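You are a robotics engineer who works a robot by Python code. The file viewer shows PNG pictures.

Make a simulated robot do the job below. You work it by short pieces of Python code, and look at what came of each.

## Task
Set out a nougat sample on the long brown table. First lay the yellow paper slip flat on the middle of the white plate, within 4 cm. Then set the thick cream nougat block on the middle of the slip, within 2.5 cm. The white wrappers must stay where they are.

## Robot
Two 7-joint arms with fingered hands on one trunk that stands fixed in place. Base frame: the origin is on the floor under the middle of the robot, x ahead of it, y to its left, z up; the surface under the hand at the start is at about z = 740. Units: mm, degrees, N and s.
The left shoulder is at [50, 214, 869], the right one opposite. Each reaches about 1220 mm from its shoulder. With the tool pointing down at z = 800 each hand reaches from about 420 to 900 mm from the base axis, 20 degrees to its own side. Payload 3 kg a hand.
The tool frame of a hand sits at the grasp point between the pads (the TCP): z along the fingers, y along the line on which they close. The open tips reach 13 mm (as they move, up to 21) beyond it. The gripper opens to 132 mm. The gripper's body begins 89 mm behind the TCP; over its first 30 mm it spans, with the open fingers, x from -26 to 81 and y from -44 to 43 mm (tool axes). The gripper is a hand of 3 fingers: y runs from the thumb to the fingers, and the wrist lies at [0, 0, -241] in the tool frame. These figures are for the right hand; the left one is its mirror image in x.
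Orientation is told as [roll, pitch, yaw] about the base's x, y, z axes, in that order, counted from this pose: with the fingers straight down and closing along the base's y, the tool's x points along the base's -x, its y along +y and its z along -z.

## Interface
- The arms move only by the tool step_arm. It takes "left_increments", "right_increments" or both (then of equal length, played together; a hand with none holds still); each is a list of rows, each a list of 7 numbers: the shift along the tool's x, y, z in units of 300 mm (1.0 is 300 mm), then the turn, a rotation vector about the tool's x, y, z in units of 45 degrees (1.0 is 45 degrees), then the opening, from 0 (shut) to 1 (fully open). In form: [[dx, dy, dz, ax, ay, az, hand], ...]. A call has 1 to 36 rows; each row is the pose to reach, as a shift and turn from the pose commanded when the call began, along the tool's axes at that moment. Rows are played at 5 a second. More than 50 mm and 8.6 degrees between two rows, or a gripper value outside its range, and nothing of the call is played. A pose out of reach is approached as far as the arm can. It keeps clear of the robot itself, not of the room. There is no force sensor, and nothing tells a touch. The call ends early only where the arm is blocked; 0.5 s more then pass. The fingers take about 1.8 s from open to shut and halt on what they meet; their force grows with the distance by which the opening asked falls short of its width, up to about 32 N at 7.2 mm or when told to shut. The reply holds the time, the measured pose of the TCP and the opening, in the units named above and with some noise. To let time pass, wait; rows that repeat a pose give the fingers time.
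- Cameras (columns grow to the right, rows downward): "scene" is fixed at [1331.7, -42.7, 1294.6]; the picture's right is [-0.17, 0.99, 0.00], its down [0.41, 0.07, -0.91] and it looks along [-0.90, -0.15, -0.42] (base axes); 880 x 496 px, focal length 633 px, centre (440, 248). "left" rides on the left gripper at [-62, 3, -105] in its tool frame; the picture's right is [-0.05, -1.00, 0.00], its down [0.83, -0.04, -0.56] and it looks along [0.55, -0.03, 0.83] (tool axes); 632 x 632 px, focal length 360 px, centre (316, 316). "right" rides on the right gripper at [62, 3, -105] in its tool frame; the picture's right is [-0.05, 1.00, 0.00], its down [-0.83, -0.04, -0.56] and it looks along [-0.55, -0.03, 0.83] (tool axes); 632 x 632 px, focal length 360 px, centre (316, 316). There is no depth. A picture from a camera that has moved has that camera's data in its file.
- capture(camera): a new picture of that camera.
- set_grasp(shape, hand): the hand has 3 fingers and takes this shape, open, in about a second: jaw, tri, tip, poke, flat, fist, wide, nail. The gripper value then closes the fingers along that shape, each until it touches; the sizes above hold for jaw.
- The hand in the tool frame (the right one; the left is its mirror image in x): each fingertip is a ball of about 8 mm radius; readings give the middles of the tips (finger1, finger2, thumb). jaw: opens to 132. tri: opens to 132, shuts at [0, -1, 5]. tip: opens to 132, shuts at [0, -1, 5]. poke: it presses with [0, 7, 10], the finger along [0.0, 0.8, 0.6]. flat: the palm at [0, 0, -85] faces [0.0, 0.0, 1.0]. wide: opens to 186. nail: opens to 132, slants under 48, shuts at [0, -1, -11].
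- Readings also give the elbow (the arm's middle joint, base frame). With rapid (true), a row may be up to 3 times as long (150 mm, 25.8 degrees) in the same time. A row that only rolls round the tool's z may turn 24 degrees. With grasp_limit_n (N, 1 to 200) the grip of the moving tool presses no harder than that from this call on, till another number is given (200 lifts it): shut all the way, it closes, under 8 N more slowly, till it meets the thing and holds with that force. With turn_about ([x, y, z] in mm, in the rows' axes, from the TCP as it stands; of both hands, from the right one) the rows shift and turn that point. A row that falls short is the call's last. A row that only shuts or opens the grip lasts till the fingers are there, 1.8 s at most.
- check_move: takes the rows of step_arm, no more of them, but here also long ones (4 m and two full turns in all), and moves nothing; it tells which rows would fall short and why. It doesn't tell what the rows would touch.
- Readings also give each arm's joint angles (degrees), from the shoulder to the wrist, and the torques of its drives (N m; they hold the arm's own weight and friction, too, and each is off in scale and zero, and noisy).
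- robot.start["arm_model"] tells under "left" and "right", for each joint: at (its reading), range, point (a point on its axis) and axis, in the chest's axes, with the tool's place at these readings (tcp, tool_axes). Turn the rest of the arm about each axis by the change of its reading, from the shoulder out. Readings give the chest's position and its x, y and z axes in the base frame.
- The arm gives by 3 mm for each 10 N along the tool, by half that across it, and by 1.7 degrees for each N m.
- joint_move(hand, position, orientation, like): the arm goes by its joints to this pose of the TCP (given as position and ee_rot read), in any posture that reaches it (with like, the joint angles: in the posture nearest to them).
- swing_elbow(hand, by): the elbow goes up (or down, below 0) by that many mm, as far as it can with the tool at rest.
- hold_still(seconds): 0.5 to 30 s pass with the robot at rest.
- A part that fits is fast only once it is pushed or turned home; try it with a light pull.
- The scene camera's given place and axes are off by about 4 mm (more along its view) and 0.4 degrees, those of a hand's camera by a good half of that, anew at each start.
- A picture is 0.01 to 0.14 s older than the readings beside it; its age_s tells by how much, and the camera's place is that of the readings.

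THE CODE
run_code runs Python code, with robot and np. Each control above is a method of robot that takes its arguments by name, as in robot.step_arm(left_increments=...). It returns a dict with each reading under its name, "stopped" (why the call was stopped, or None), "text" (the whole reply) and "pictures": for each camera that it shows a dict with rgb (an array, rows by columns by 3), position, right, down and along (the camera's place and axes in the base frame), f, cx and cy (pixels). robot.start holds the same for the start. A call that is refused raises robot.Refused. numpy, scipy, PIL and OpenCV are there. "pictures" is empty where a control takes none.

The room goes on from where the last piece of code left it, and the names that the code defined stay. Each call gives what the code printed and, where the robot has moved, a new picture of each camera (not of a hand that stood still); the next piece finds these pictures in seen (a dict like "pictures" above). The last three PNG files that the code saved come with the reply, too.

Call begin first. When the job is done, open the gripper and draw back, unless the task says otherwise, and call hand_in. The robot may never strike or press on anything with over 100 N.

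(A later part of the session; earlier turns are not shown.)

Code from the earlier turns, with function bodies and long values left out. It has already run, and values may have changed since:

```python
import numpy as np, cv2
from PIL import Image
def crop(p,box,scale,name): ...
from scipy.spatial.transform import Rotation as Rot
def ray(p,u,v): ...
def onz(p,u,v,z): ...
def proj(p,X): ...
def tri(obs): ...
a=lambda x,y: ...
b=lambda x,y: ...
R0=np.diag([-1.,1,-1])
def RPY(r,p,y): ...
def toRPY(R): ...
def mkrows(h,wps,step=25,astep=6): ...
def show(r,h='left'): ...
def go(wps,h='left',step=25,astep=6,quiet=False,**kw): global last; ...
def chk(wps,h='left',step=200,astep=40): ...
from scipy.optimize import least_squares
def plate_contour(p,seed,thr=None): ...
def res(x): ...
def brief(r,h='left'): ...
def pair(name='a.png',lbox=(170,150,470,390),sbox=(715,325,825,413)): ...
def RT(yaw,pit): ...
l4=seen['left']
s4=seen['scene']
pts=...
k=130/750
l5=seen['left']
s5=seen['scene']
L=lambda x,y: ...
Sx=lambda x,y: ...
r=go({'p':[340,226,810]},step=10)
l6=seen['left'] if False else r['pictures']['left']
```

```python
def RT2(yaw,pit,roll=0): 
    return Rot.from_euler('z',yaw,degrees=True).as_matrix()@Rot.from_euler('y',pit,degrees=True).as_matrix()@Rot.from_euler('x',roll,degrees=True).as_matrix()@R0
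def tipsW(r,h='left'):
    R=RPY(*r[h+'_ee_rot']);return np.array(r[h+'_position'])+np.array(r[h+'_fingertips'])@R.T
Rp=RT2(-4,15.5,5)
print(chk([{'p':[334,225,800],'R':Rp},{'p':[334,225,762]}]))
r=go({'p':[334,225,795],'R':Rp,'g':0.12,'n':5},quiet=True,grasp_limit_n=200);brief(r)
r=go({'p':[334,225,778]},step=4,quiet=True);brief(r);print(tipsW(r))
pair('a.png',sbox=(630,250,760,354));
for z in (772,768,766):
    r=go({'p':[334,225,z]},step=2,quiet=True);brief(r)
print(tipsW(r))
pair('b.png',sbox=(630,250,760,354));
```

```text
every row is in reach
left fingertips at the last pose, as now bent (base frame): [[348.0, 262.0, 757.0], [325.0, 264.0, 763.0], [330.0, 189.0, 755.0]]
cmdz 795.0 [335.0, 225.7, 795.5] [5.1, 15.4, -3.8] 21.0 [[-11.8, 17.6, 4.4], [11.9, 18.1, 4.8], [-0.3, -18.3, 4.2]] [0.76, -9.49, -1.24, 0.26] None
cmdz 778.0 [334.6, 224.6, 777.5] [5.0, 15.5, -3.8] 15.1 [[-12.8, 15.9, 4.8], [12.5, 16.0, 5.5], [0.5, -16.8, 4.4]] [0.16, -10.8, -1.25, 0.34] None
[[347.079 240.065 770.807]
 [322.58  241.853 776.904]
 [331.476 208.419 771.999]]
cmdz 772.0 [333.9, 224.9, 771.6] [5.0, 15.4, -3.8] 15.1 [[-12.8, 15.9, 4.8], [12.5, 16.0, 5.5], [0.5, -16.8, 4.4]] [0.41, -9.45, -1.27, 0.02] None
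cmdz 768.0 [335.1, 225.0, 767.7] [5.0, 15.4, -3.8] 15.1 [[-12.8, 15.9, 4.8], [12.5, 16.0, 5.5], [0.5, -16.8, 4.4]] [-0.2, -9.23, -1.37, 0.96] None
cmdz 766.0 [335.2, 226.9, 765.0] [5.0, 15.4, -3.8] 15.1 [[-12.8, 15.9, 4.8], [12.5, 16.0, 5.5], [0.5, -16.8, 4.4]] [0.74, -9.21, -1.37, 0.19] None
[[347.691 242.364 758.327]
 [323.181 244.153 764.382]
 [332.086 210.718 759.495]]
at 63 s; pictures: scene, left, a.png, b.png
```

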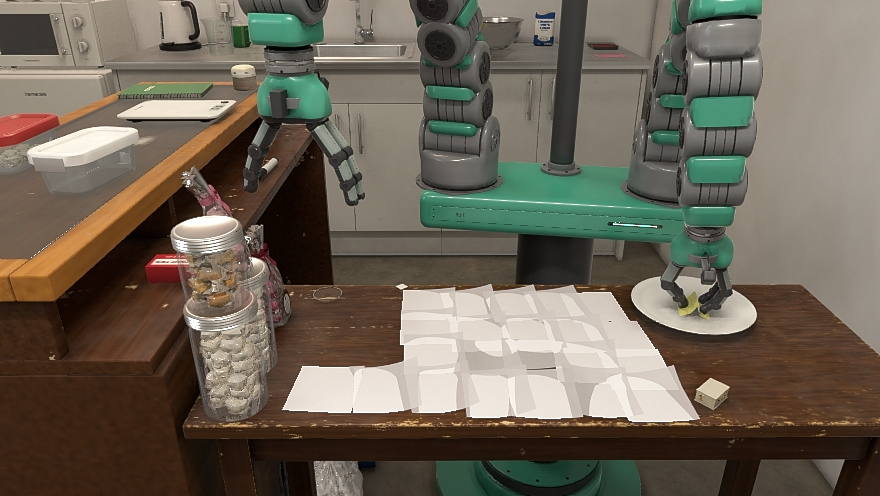

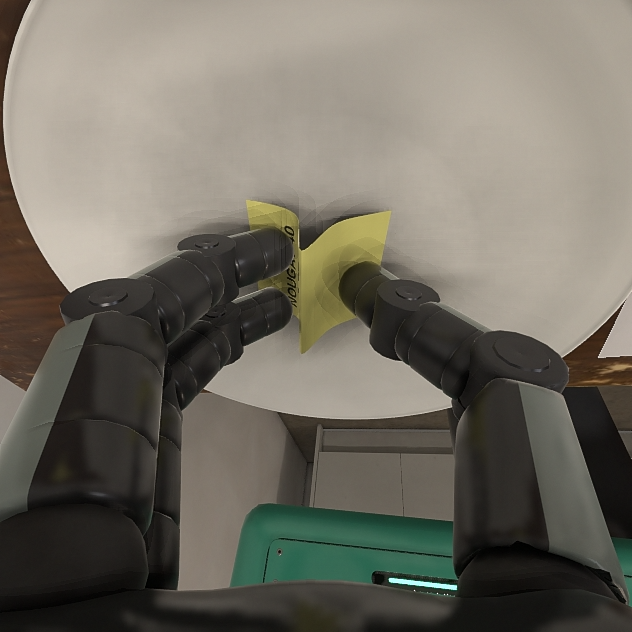

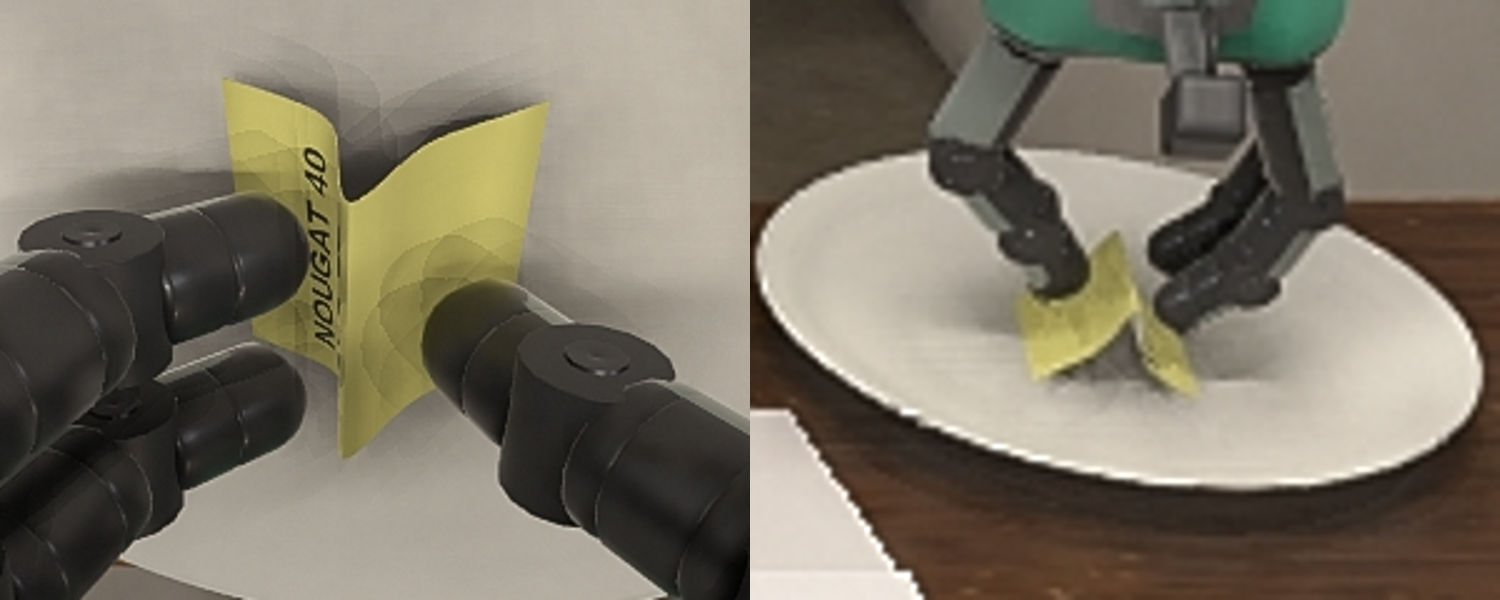

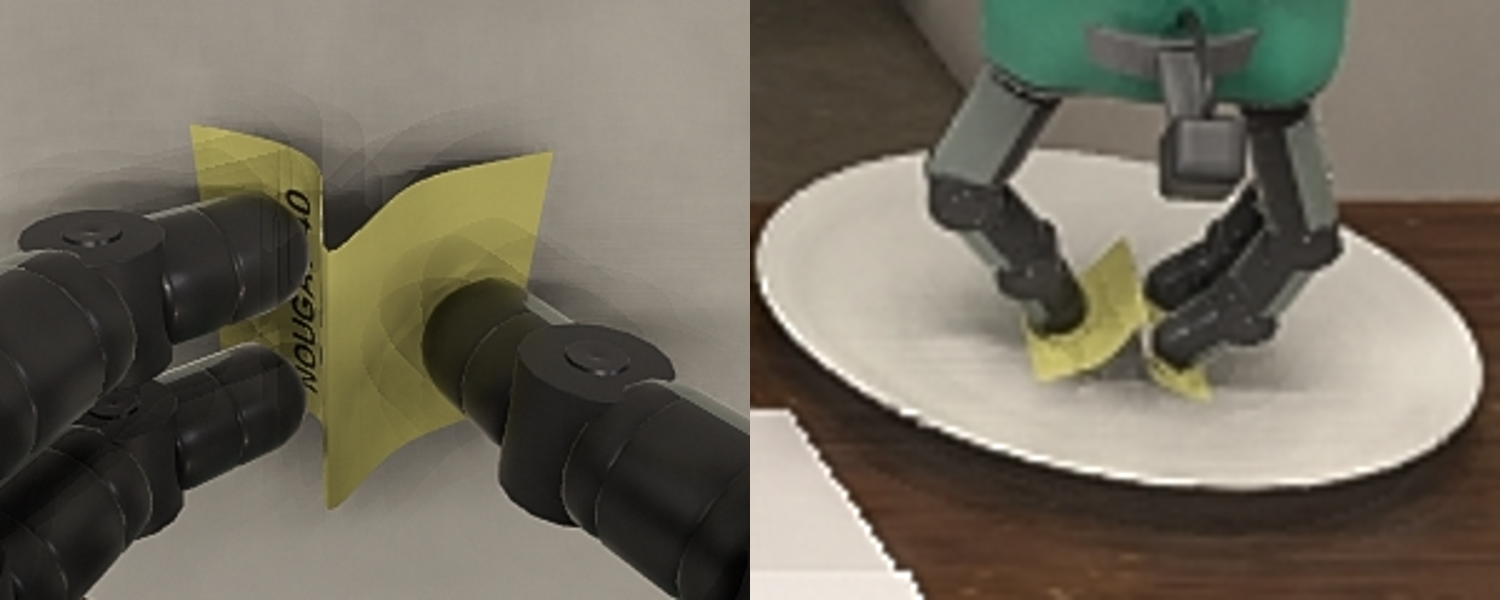

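```python
for z in (765,764,763):
    r=go({'p':[334,225,z]},step=2,quiet=True);brief(r);print(tipsW(r)[:,2])
pair('a.png',sbox=(630,250,760,354));
r=go({'g':0.2,'n':6},quiet=True);brief(r);print(tipsW(r))
pair('b.png',sbox=(630,250,760,354));
r=go({'g':0.28,'n':6},quiet=True);brief(r);print(tipsW(r))
pair('c.png',sbox=(630,250,760,354));
```

```text
cmdz 765.0 [334.5, 226.2, 765.1] [5.0, 15.4, -3.8] 15.1 [[-12.8, 15.9, 4.8], [12.5, 16.0, 5.5], [0.5, -16.8, 4.4]] [0.9, -9.36, -1.48, 0.3] None
[758.427 764.482 759.595]
cmdz 764.0 [333.8, 227.2, 763.4] [5.0, 15.4, -3.8] 15.1 [[-12.8, 15.9, 4.8], [12.5, 16.0, 5.5], [0.5, -16.8, 4.4]] [0.56, -9.34, -1.44, 0.39] None
[756.727 762.782 757.895]
cmdz 763.0 [332.9, 226.3, 763.8] [5.0, 15.3, -3.8] 15.2 [[-12.8, 15.9, 4.8], [12.5, 16.0, 5.5], [0.5, -16.8, 4.4]] [0.76, -6.77, -1.01, 1.61] None
[757.147 763.159 758.292]
cmdz 763.0 [333.0, 226.5, 763.8] [4.9, 15.5, -3.8] 26.9 [[-11.9, 20.9, 4.8], [12.6, 21.0, 6.2], [0.0, -22.9, 4.0]] [0.24, -6.66, -0.47, 1.44] None
[[345.05  246.98  757.732]
 [321.138 248.788 762.943]
 [329.926 204.18  758.075]]
cmdz 763.0 [333.5, 226.4, 764.5] [4.8, 15.3, -3.8] 37.5 [[-11.4, 26.6, 4.6], [11.4, 25.8, 6.2], [-0.3, -28.9, 4.5]] [0.61, -5.86, -0.04, 1.15] None
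[[345.633 252.545 759.217]
 [323.208 253.37  763.631]
 [330.088 198.142 757.763]]
at 67 s; pictures: scene, left, a.png, b.png, c.png
```

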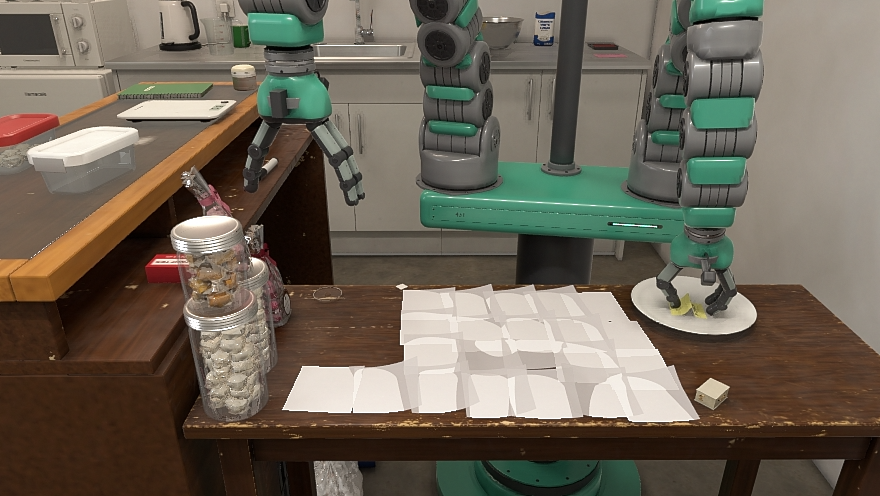

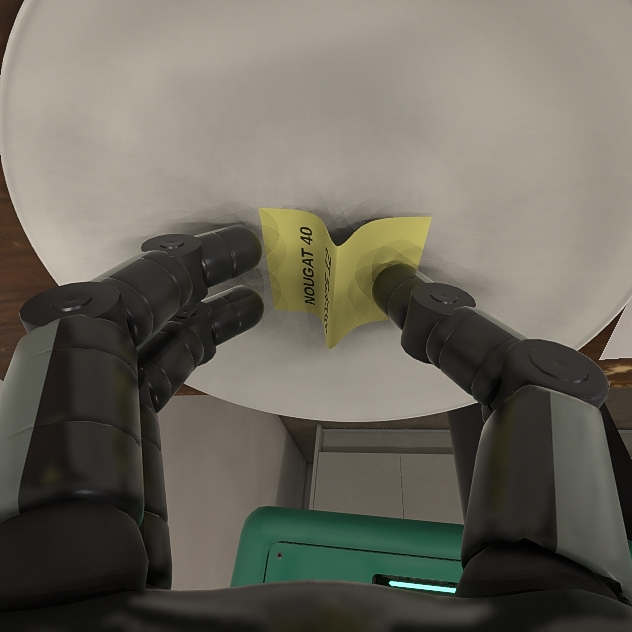

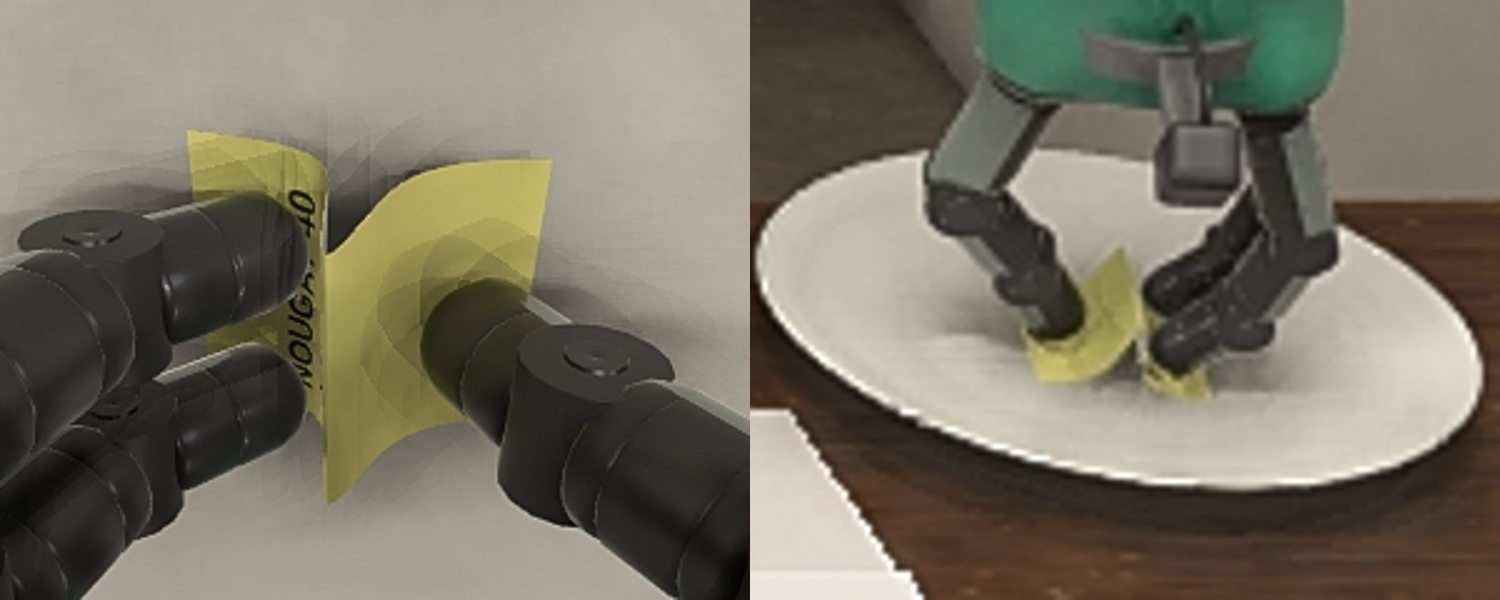

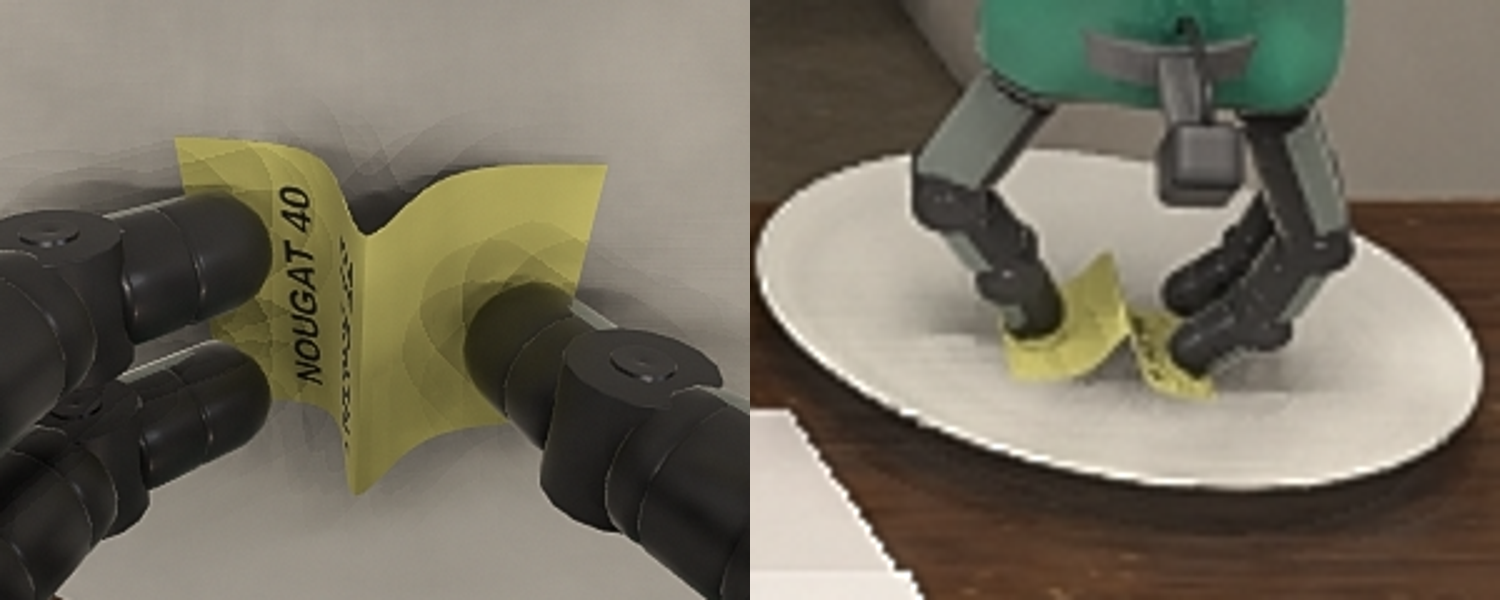

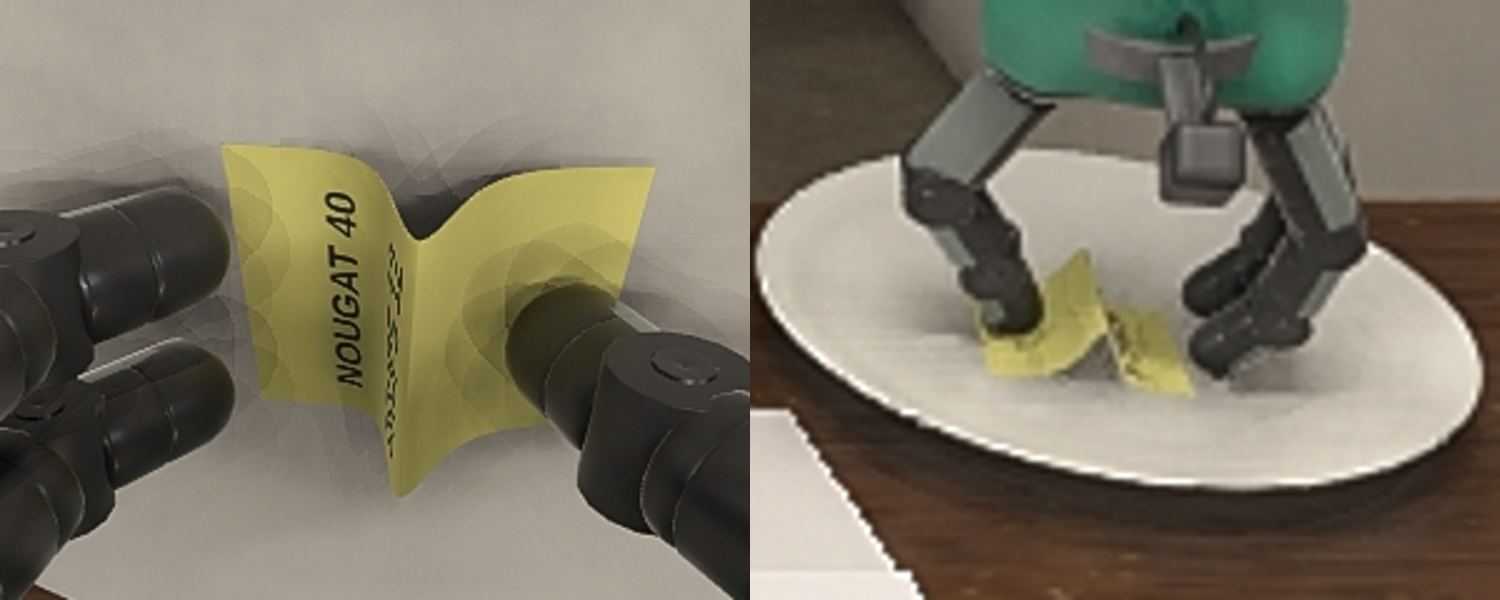

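```python
r=go({'p':[336,225,800]},step=4,quiet=True);brief(r)
p,q=pair('a.png',lbox=(190,110,490,350),sbox=(630,250,760,354));
r=go([{'p':[380,300,860],'R':RT2(0,10,0)},{'p':[520,400,900],'R':RT2(30,0,0),'g':0.6}],step=20)
for yaw in (0,-4,40):
    print(yaw,chk([{'p':[560,-200,1020]},{'p':[420,100,900],'R':RT2(yaw,0)},{'p':[332,222,830]},{'p':[332,222,760]}],h='right',step=60,astep=20))
```

```text
cmdz 800.0 [335.6, 225.3, 800.3] [4.9, 15.4, -3.8] 36.5 [[-11.9, 27.3, 5.1], [11.9, 27.0, 6.1], [-0.4, -28.3, 4.1]] [0.56, -8.95, -1.0, 0.15] None
t 73.1 stopped None pos [519.6, 401.2, 898.8] rot [0.2, 0.2, 30.0] w 77.6
  cmd [520. 400. 900.] [ 0.  0. 30.] 0.6 tips [[-11.9, 46.4, 5.0], [12.4, 46.7, 5.2], [0.1, -47.6, 3.8]]
  q [22.8, 8.0, -1.6, 25.9, 3.6, 17.5, 96.4] tau [0.31, -12.04, -1.18, -3.07, -0.09, 0.09, 0.09] elbow [358.5, 329.2, 1360.5]
0 every row is in reach
right fingertips at the last pose, as now bent (base frame): [[320.0, 296.0, 755.0], [344.0, 296.0, 755.0], [332.0, 147.0, 756.0]]
-4 every row is in reach
right fingertips at the last pose, as now bent (base frame): [[325.0, 297.0, 755.0], [349.0, 295.0, 755.0], [327.0, 147.0, 756.0]]
40 every row is in reach
right fingertips at the last pose, as now bent (base frame): [[275.0, 271.0, 755.0], [294.0, 287.0, 755.0], [380.0, 165.0, 756.0]]
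at 73 s; pictures: scene, left, a.png
```

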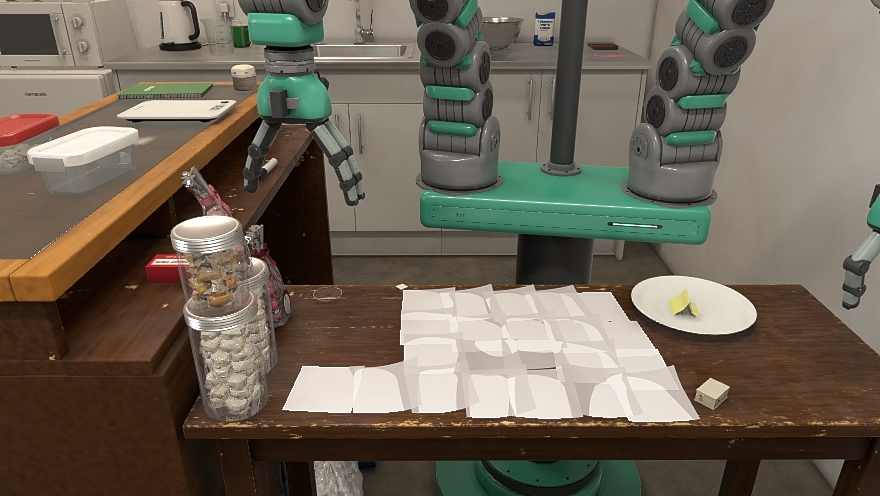

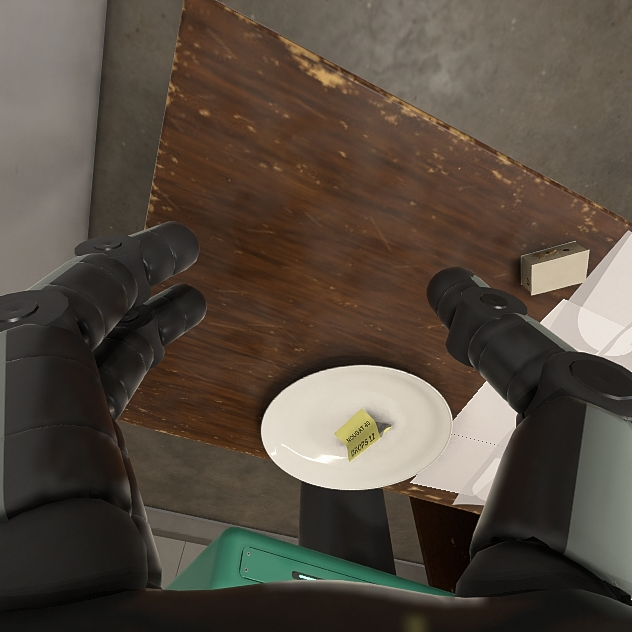

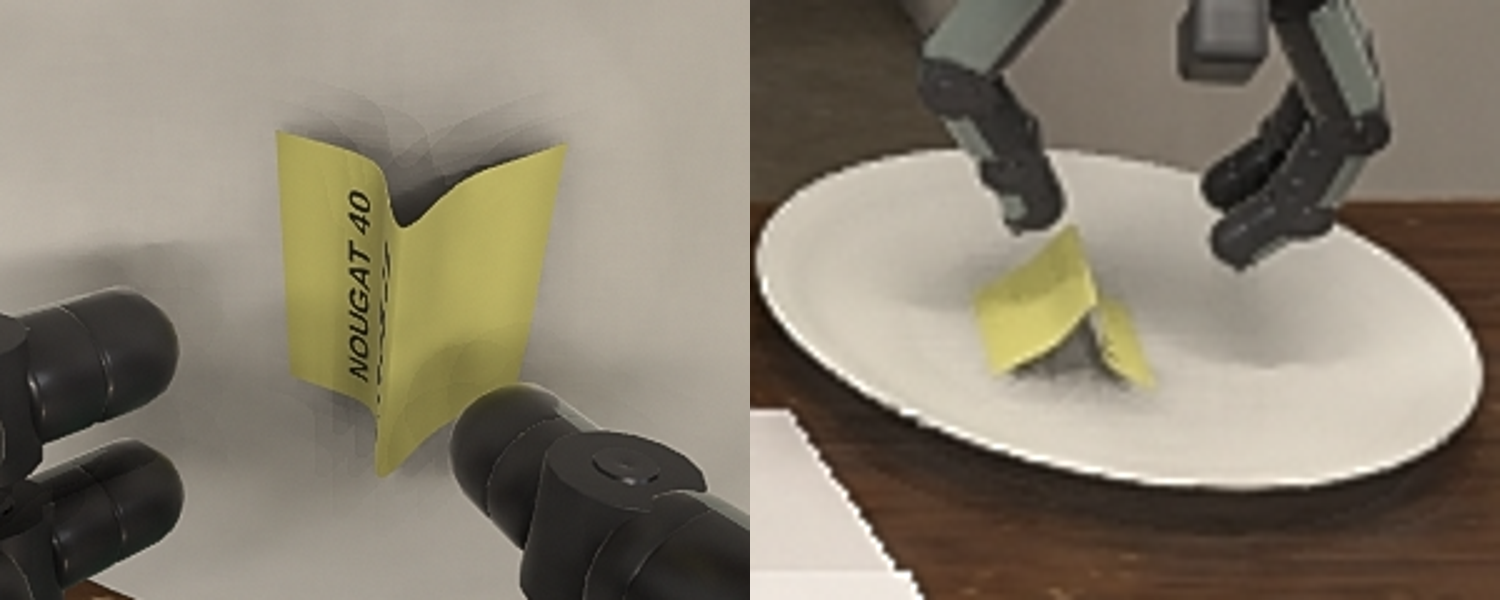

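```python
L=lambda x,y:(p,190+x*0.4,110+y*0.4)
Sx=lambda x,y:(q,630+(x-750)*k,250+y*k)
for n,A_,B_ in [('far left',L(276,130),Sx(1157,389)),('far right',L(567,144),Sx(996,375)),('far ridge',L(403,228),Sx(1094,305)),('near ridge',L(381,478),Sx(1075,226))]:
    print(n,tri([A_,B_]))
r=go([{'p':[560,-200,1030]},{'p':[420,100,920],'R':RT2(-4,0)}],h='right',step=25)
r=robot.set_grasp(shape='tip',hand='right')
r=go([{'p':[333,215,830],'g':0.3}],h='right',step=15)
```

```text
far left (array([357.566, 234.923, 748.783]), [0.6, 0.6])
far right (array([355.039, 190.538, 747.44 ]), [0.5, 0.5])
far ridge (array([355.615, 214.248, 773.284]), [0.9, 0.9])
near ridge (array([306.77 , 216.905, 773.571]), [0.4, 0.4])
t 77.7 stopped None pos [420.9, 100.4, 920.4] rot [-0.2, 0.0, -4.3] w 131.8
  cmd [420. 100. 920.] [ 0.  0. -4.] 1.0 tips [[11.9, 73.8, 4.9], [-12.3, 74.4, 5.2], [-0.1, -75.3, 3.8]]
  q [-31.7, 6.2, -12.1, 26.4, 27.2, 19.1, -61.4] tau [0.2, -14.61, 1.79, -2.81, -0.12, 0.19, -0.07] elbow [246.1, 22.2, 1369.3]
t 81.5 stopped None pos [333.2, 215.5, 829.9] rot [0.0, -0.1, -3.9] w 43.2
  cmd [333. 215. 830.] [ 0.  0. -4.] 0.3 tips [[12.9, 29.6, 5.1], [-12.7, 29.9, 5.1], [0.0, -30.6, 3.9]]
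  q [-46.5, 9.7, -14.7, 26.4, 35.5, 15.8, -49.9] tau [-1.04, -14.69, 1.91, -3.35, -0.07, 0.18, 0.01] elbow [200.1, 116.6, 1303.1]
at 81 s; pictures: scene, right
```

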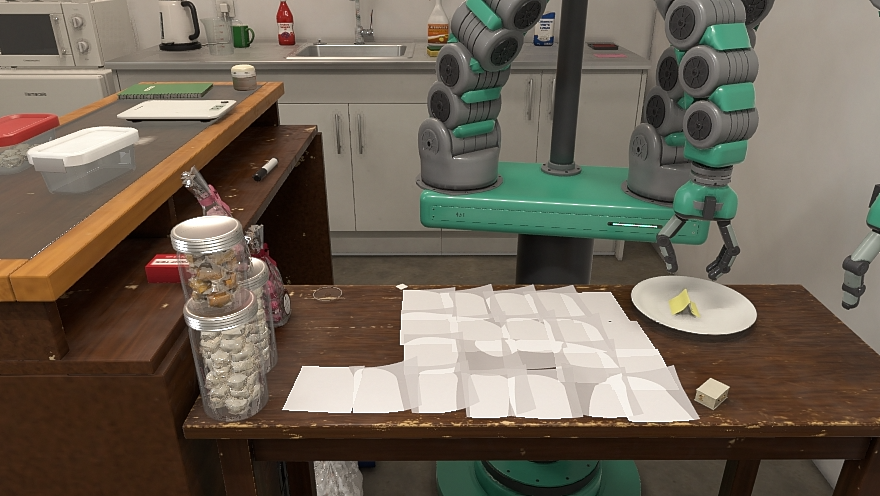

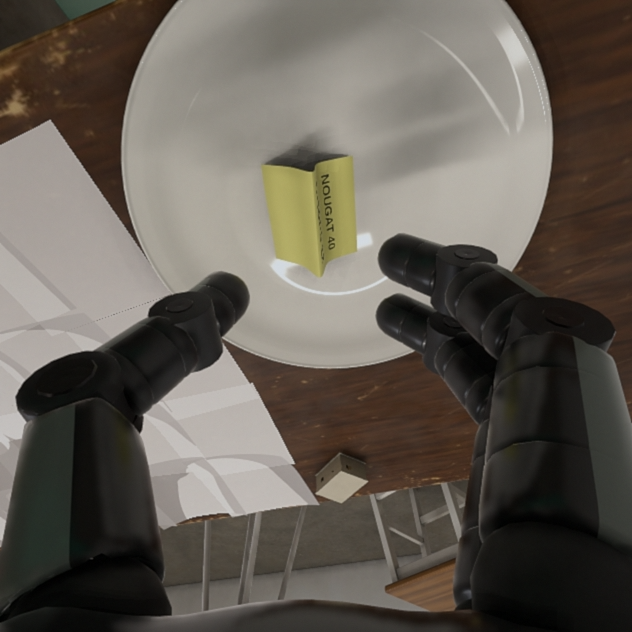

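```python
def pairR(name='a.png',lbox=(166,150,466,390),sbox=(630,250,760,354)):
    p=robot.capture(camera='right')['pictures']['right'];q=robot.capture(camera='scene')['pictures']['scene']
    A=Image.fromarray(p['rgb']).crop(lbox).resize((750,600),Image.BICUBIC)
    B=Image.fromarray(q['rgb']).crop(sbox).resize((750,600),Image.BICUBIC)
    Image.fromarray(np.hstack([A,B])).save(name);return p,q
def goR(w,**kw):
    r=go(w,h='right',quiet=True,**kw);brief(r,'right');return r
Rr=RT2(-3.5,0,1)
r=goR({'p':[331,215,790],'R':Rr,'g':0.1},step=8)
r=robot.hold_still(seconds=1);brief(r,'right')
r=goR({'p':[331,215,772]},step=4)
pairR('a.png')
for z in (766,763,762,761):
    r=goR({'p':[331,215,z]},step=2);print(tipsW(r,'right')[:,2])
pairR('b.png');
```

```text
cmdz 790.0 [330.2, 214.6, 790.8] [0.8, 0.3, -3.2] 14.5 [[11.7, 12.6, 3.9], [-11.7, 13.0, 4.1], [0.2, -11.5, 1.7]] [-0.58, -17.0, 1.85, -2.01] None
cmdz 790.0 [330.3, 214.5, 790.8] [0.8, 0.3, -3.2] 13.0 [[12.1, 14.1, 4.7], [-11.2, 13.5, 4.9], [-0.1, -15.7, 4.5]] [-0.64, -15.87, 1.75, -2.13] None
cmdz 772.0 [333.1, 214.1, 773.2] [0.8, 0.2, -3.2] 13.0 [[12.1, 14.1, 4.7], [-11.2, 13.5, 4.9], [-0.1, -15.7, 4.5]] [-1.14, -16.06, 1.86, -0.91] None
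cmdz 766.0 [331.2, 215.4, 766.2] [0.8, 0.3, -3.2] 13.0 [[12.1, 14.1, 4.7], [-11.2, 13.5, 4.9], [-0.1, -15.7, 4.5]] [-0.98, -17.6, 1.62, -1.75] None
[761.761 761.43  761.481]
cmdz 763.0 [331.5, 216.0, 763.0] [0.8, 0.3, -3.2] 13.0 [[12.1, 14.1, 4.7], [-11.2, 13.5, 4.9], [-0.1, -15.7, 4.5]] [-0.6, -15.83, 1.57, -1.7] None
[758.561 758.23  758.281]
cmdz 762.0 [331.0, 215.5, 761.0] [0.8, 0.3, -3.2] 13.0 [[12.1, 14.1, 4.7], [-11.2, 13.5, 4.9], [-0.1, -15.7, 4.5]] [-0.87, -16.55, 1.65, -1.84] None
[756.561 756.23  756.281]
cmdz 761.0 [331.6, 215.2, 761.4] [0.8, 0.3, -3.2] 13.0 [[12.1, 14.1, 4.7], [-11.2, 13.5, 4.9], [-0.1, -15.7, 4.5]] [-0.33, -13.49, 1.48, 0.18] None
[756.961 756.63  756.681]
at 88 s; pictures: scene, right, a.png, b.png
```

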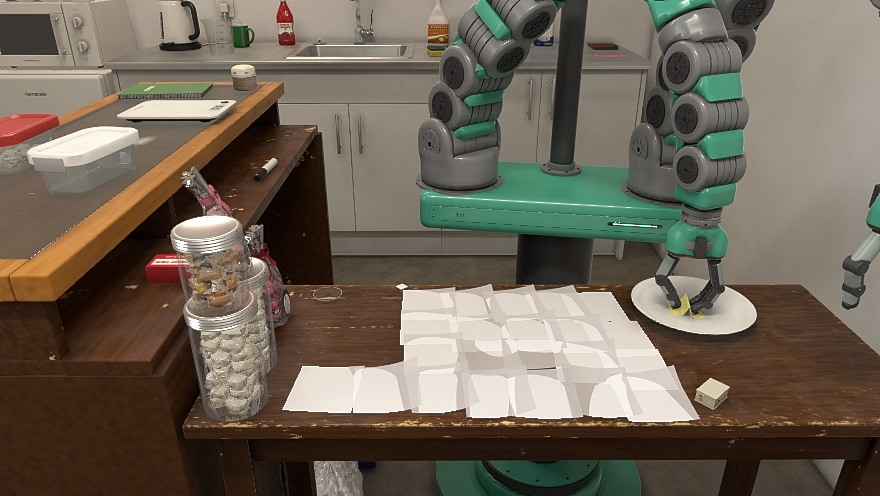

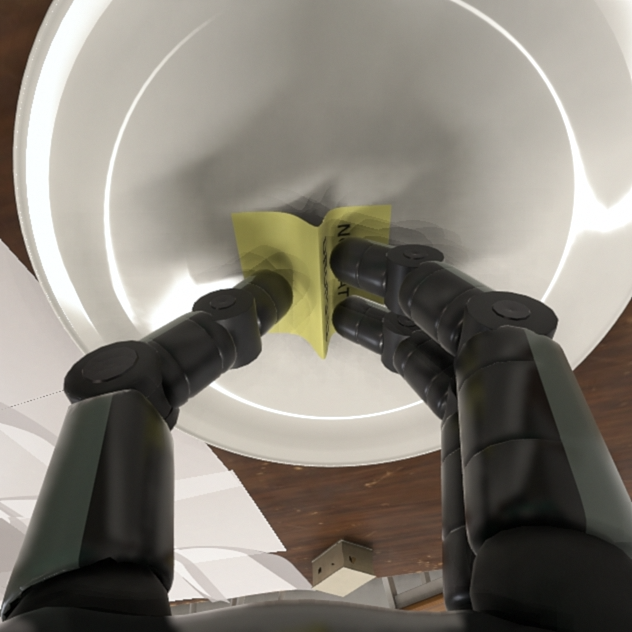

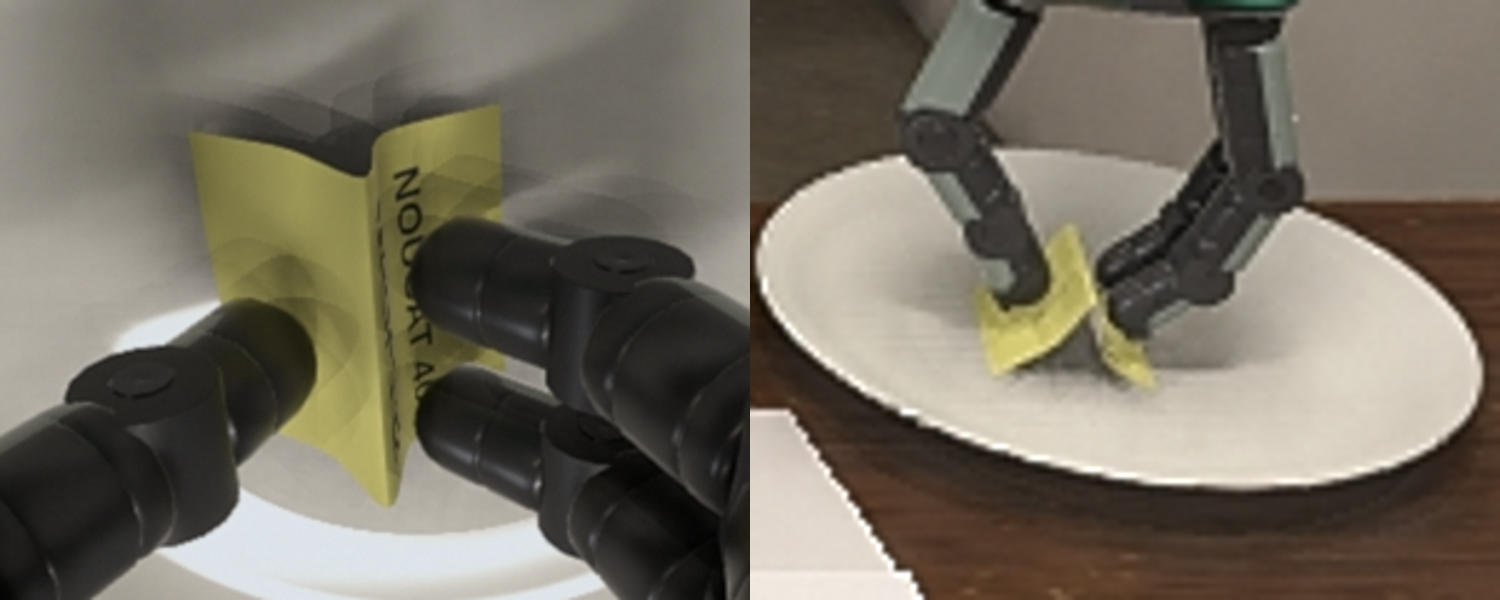

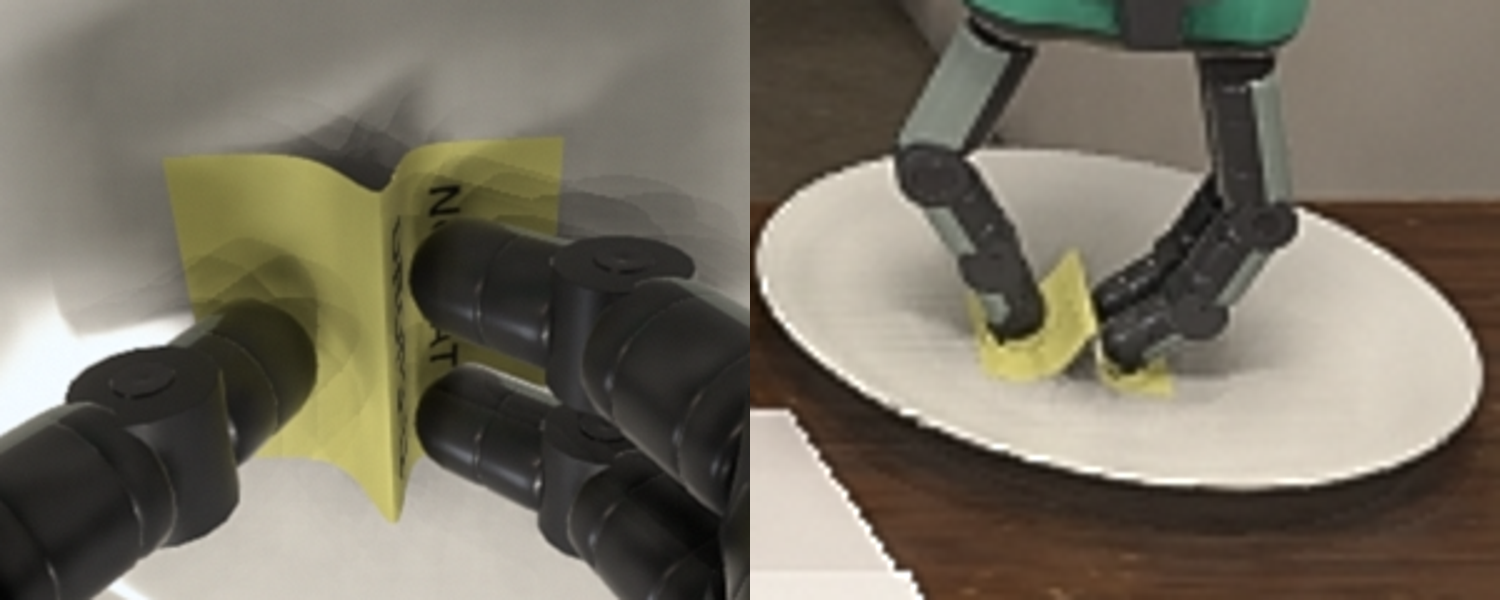

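```python
r=goR({'p':[331,215,760]},step=2)
r=goR({'g':0.18,'n':6});print(tipsW(r,'right'))
pairR('a.png');
r=goR({'g':0.25,'n':6});print(tipsW(r,'right'))
pairR('b.png');
r=goR({'g':0.31,'n':6});print(tipsW(r,'right'))
pairR('c.png');
```

```text
cmdz 760.0 [331.1, 215.4, 760.2] [0.7, 0.3, -3.2] 13.1 [[12.1, 14.1, 4.7], [-11.2, 13.5, 4.9], [-0.1, -15.7, 4.5]] [-0.37, -12.84, 1.05, 0.32] None
cmdz 760.0 [331.3, 215.7, 760.4] [0.7, 0.2, -3.2] 24.4 [[12.0, 19.2, 5.1], [-11.6, 18.8, 5.0], [-0.2, -22.4, 3.5]] [-0.25, -11.34, 0.8, 2.58] None
[[320.377 235.602 755.577]
 [343.918 233.884 755.59 ]
 [330.239 193.369 756.626]]
cmdz 760.0 [331.3, 215.4, 760.0] [0.7, 0.2, -3.2] 34.4 [[12.1, 23.4, 5.7], [-11.7, 23.6, 5.2], [0.3, -26.9, 3.7]] [-0.92, -12.45, 1.17, 1.3] None
[[320.51  239.508 754.629]
 [344.285 238.373 755.048]
 [329.487 188.607 755.973]]
cmdz 760.0 [331.3, 215.5, 760.1] [0.7, 0.2, -3.2] 41.8 [[12.1, 27.6, 5.3], [-11.9, 27.7, 6.1], [0.7, -31.1, 4.8]] [-0.98, -12.1, 1.42, 1.66] None
[[320.746 243.796 755.18 ]
 [344.712 242.566 754.297]
 [328.85  184.549 754.923]]
at 93 s; pictures: scene, right, a.png, b.png, c.png
```

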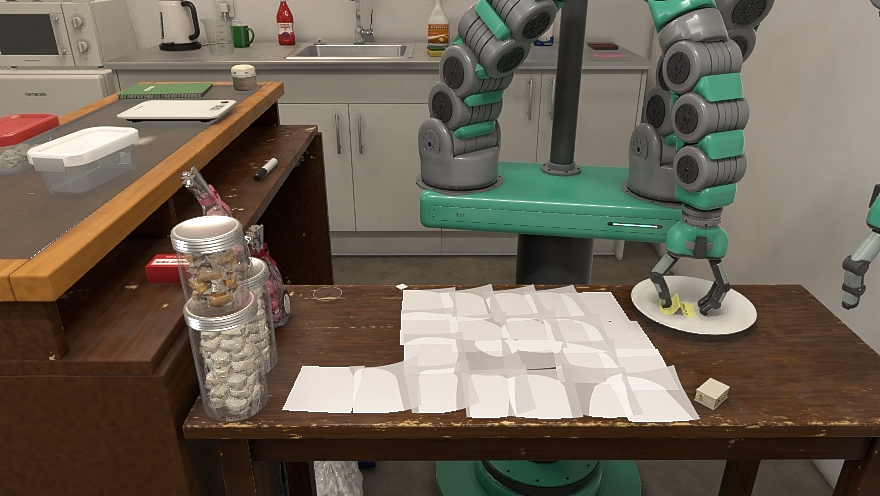

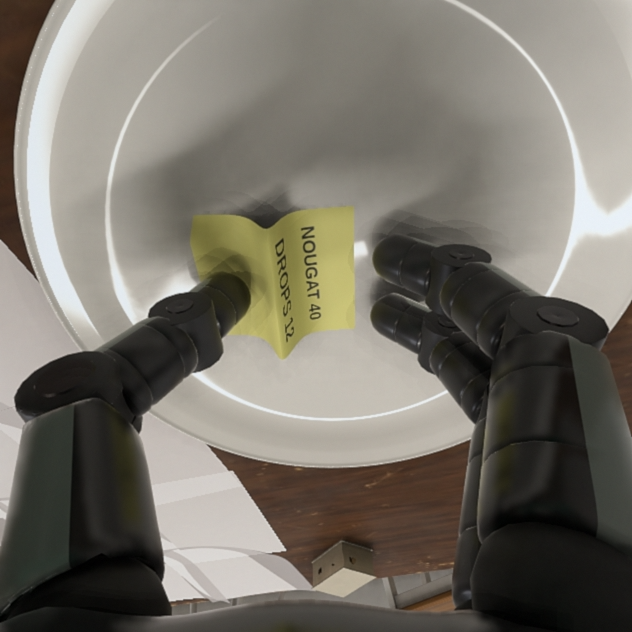

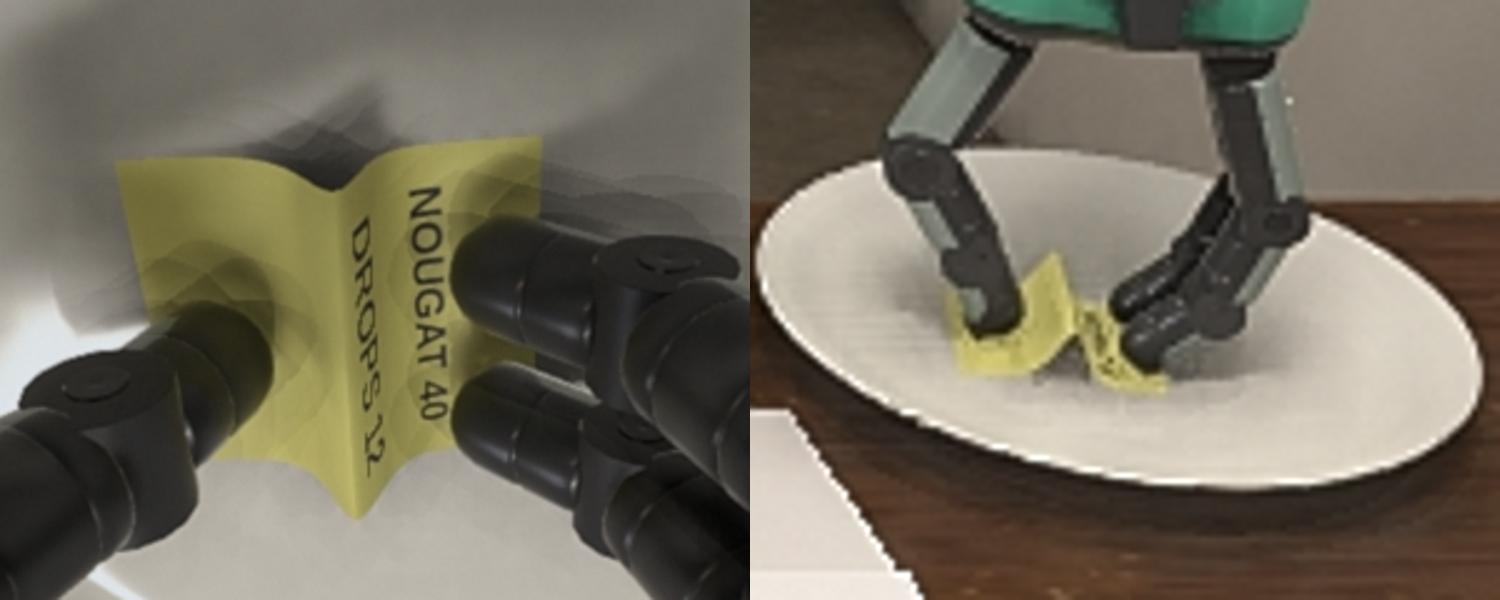

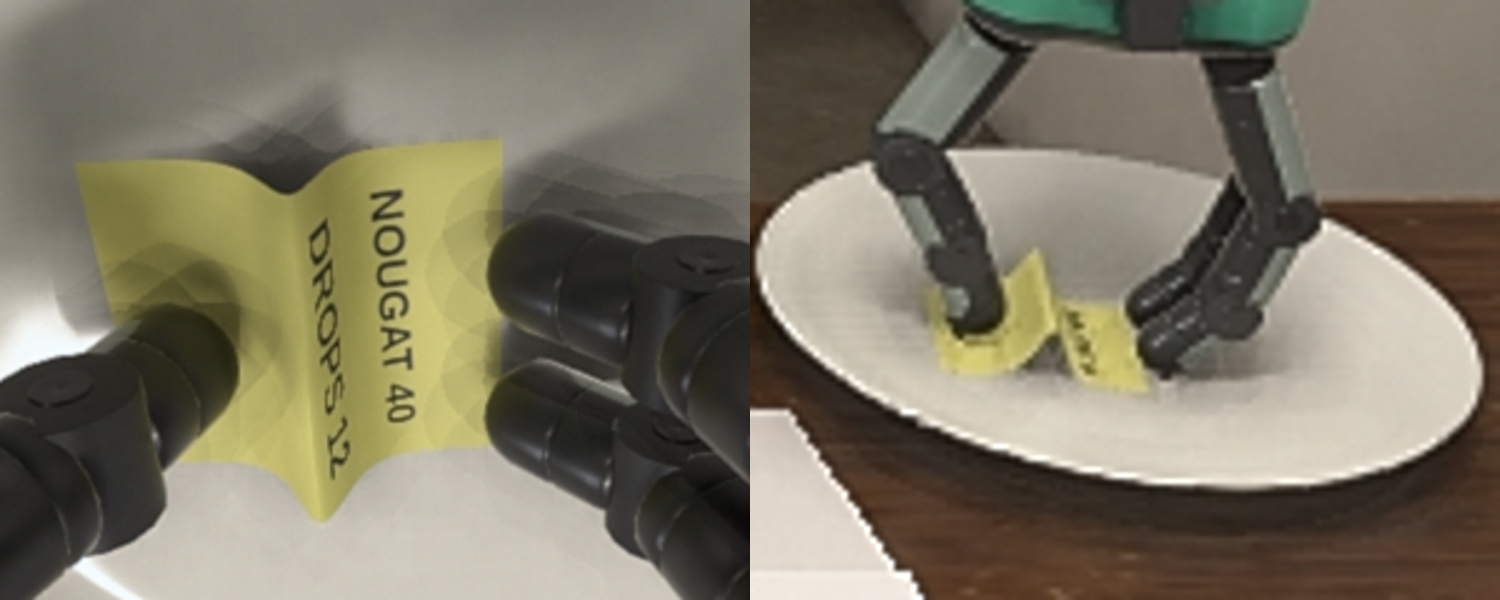

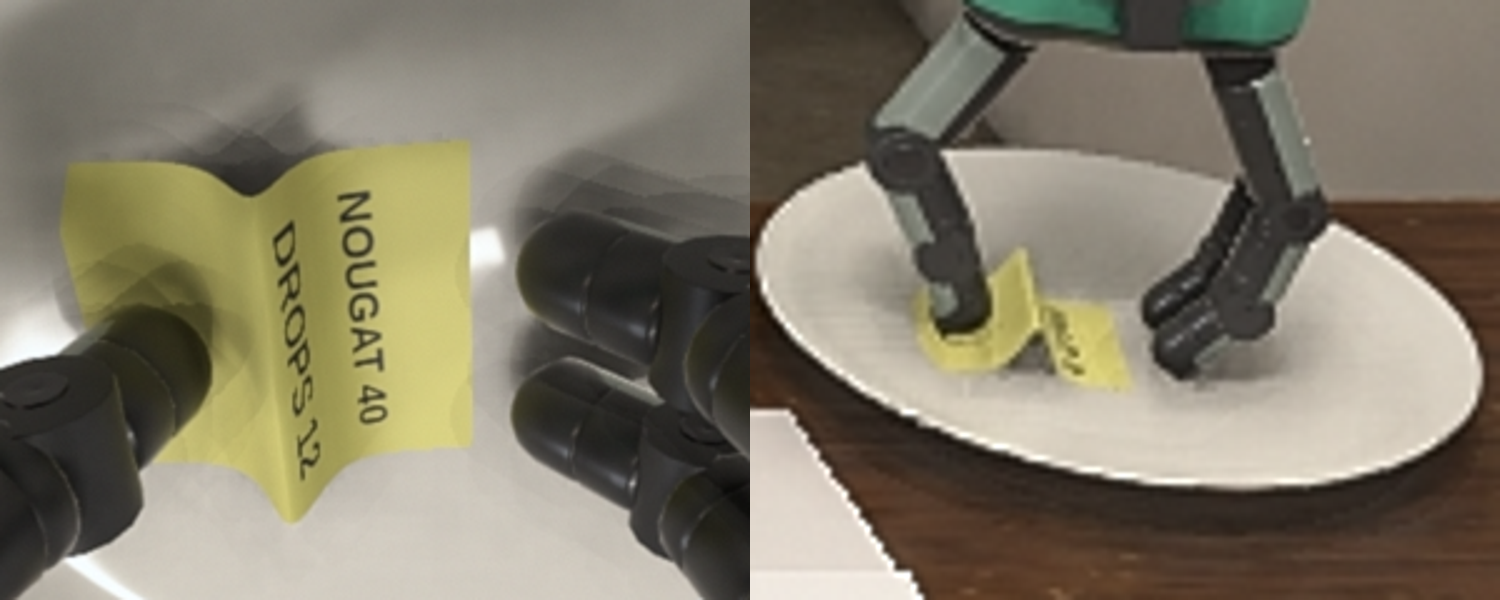

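```python
r=goR({'p':[331,215,761]},step=2)
r=goR({'p':[329,240,761]},step=2.5)
pairR('a.png');
r=goR({'p':[329,240,795]},step=4)
p,q=pairR('b.png',lbox=(150,110,450,350));
```

```text
cmdz 761.0 [331.4, 216.1, 762.1] [0.7, 0.3, -3.2] 40.7 [[11.8, 29.1, 6.2], [-12.4, 28.4, 6.5], [-0.5, -30.4, 5.8]] [-0.1, -12.57, 1.4, 0.03] None
cmdz 761.0 [330.2, 239.8, 761.2] [0.7, 0.3, -3.2] 40.0 [[11.8, 29.1, 6.2], [-11.6, 28.5, 4.6], [0.4, -29.6, 4.5]] [-0.7, -15.04, 2.18, -1.51] None
cmdz 795.0 [327.7, 241.1, 794.6] [0.8, 0.3, -3.2] 39.5 [[11.8, 29.1, 6.2], [-11.6, 28.5, 4.6], [0.4, -29.6, 4.5]] [-0.26, -16.39, 2.09, -1.19] None
at 98 s; pictures: scene, right, a.png, b.png
```

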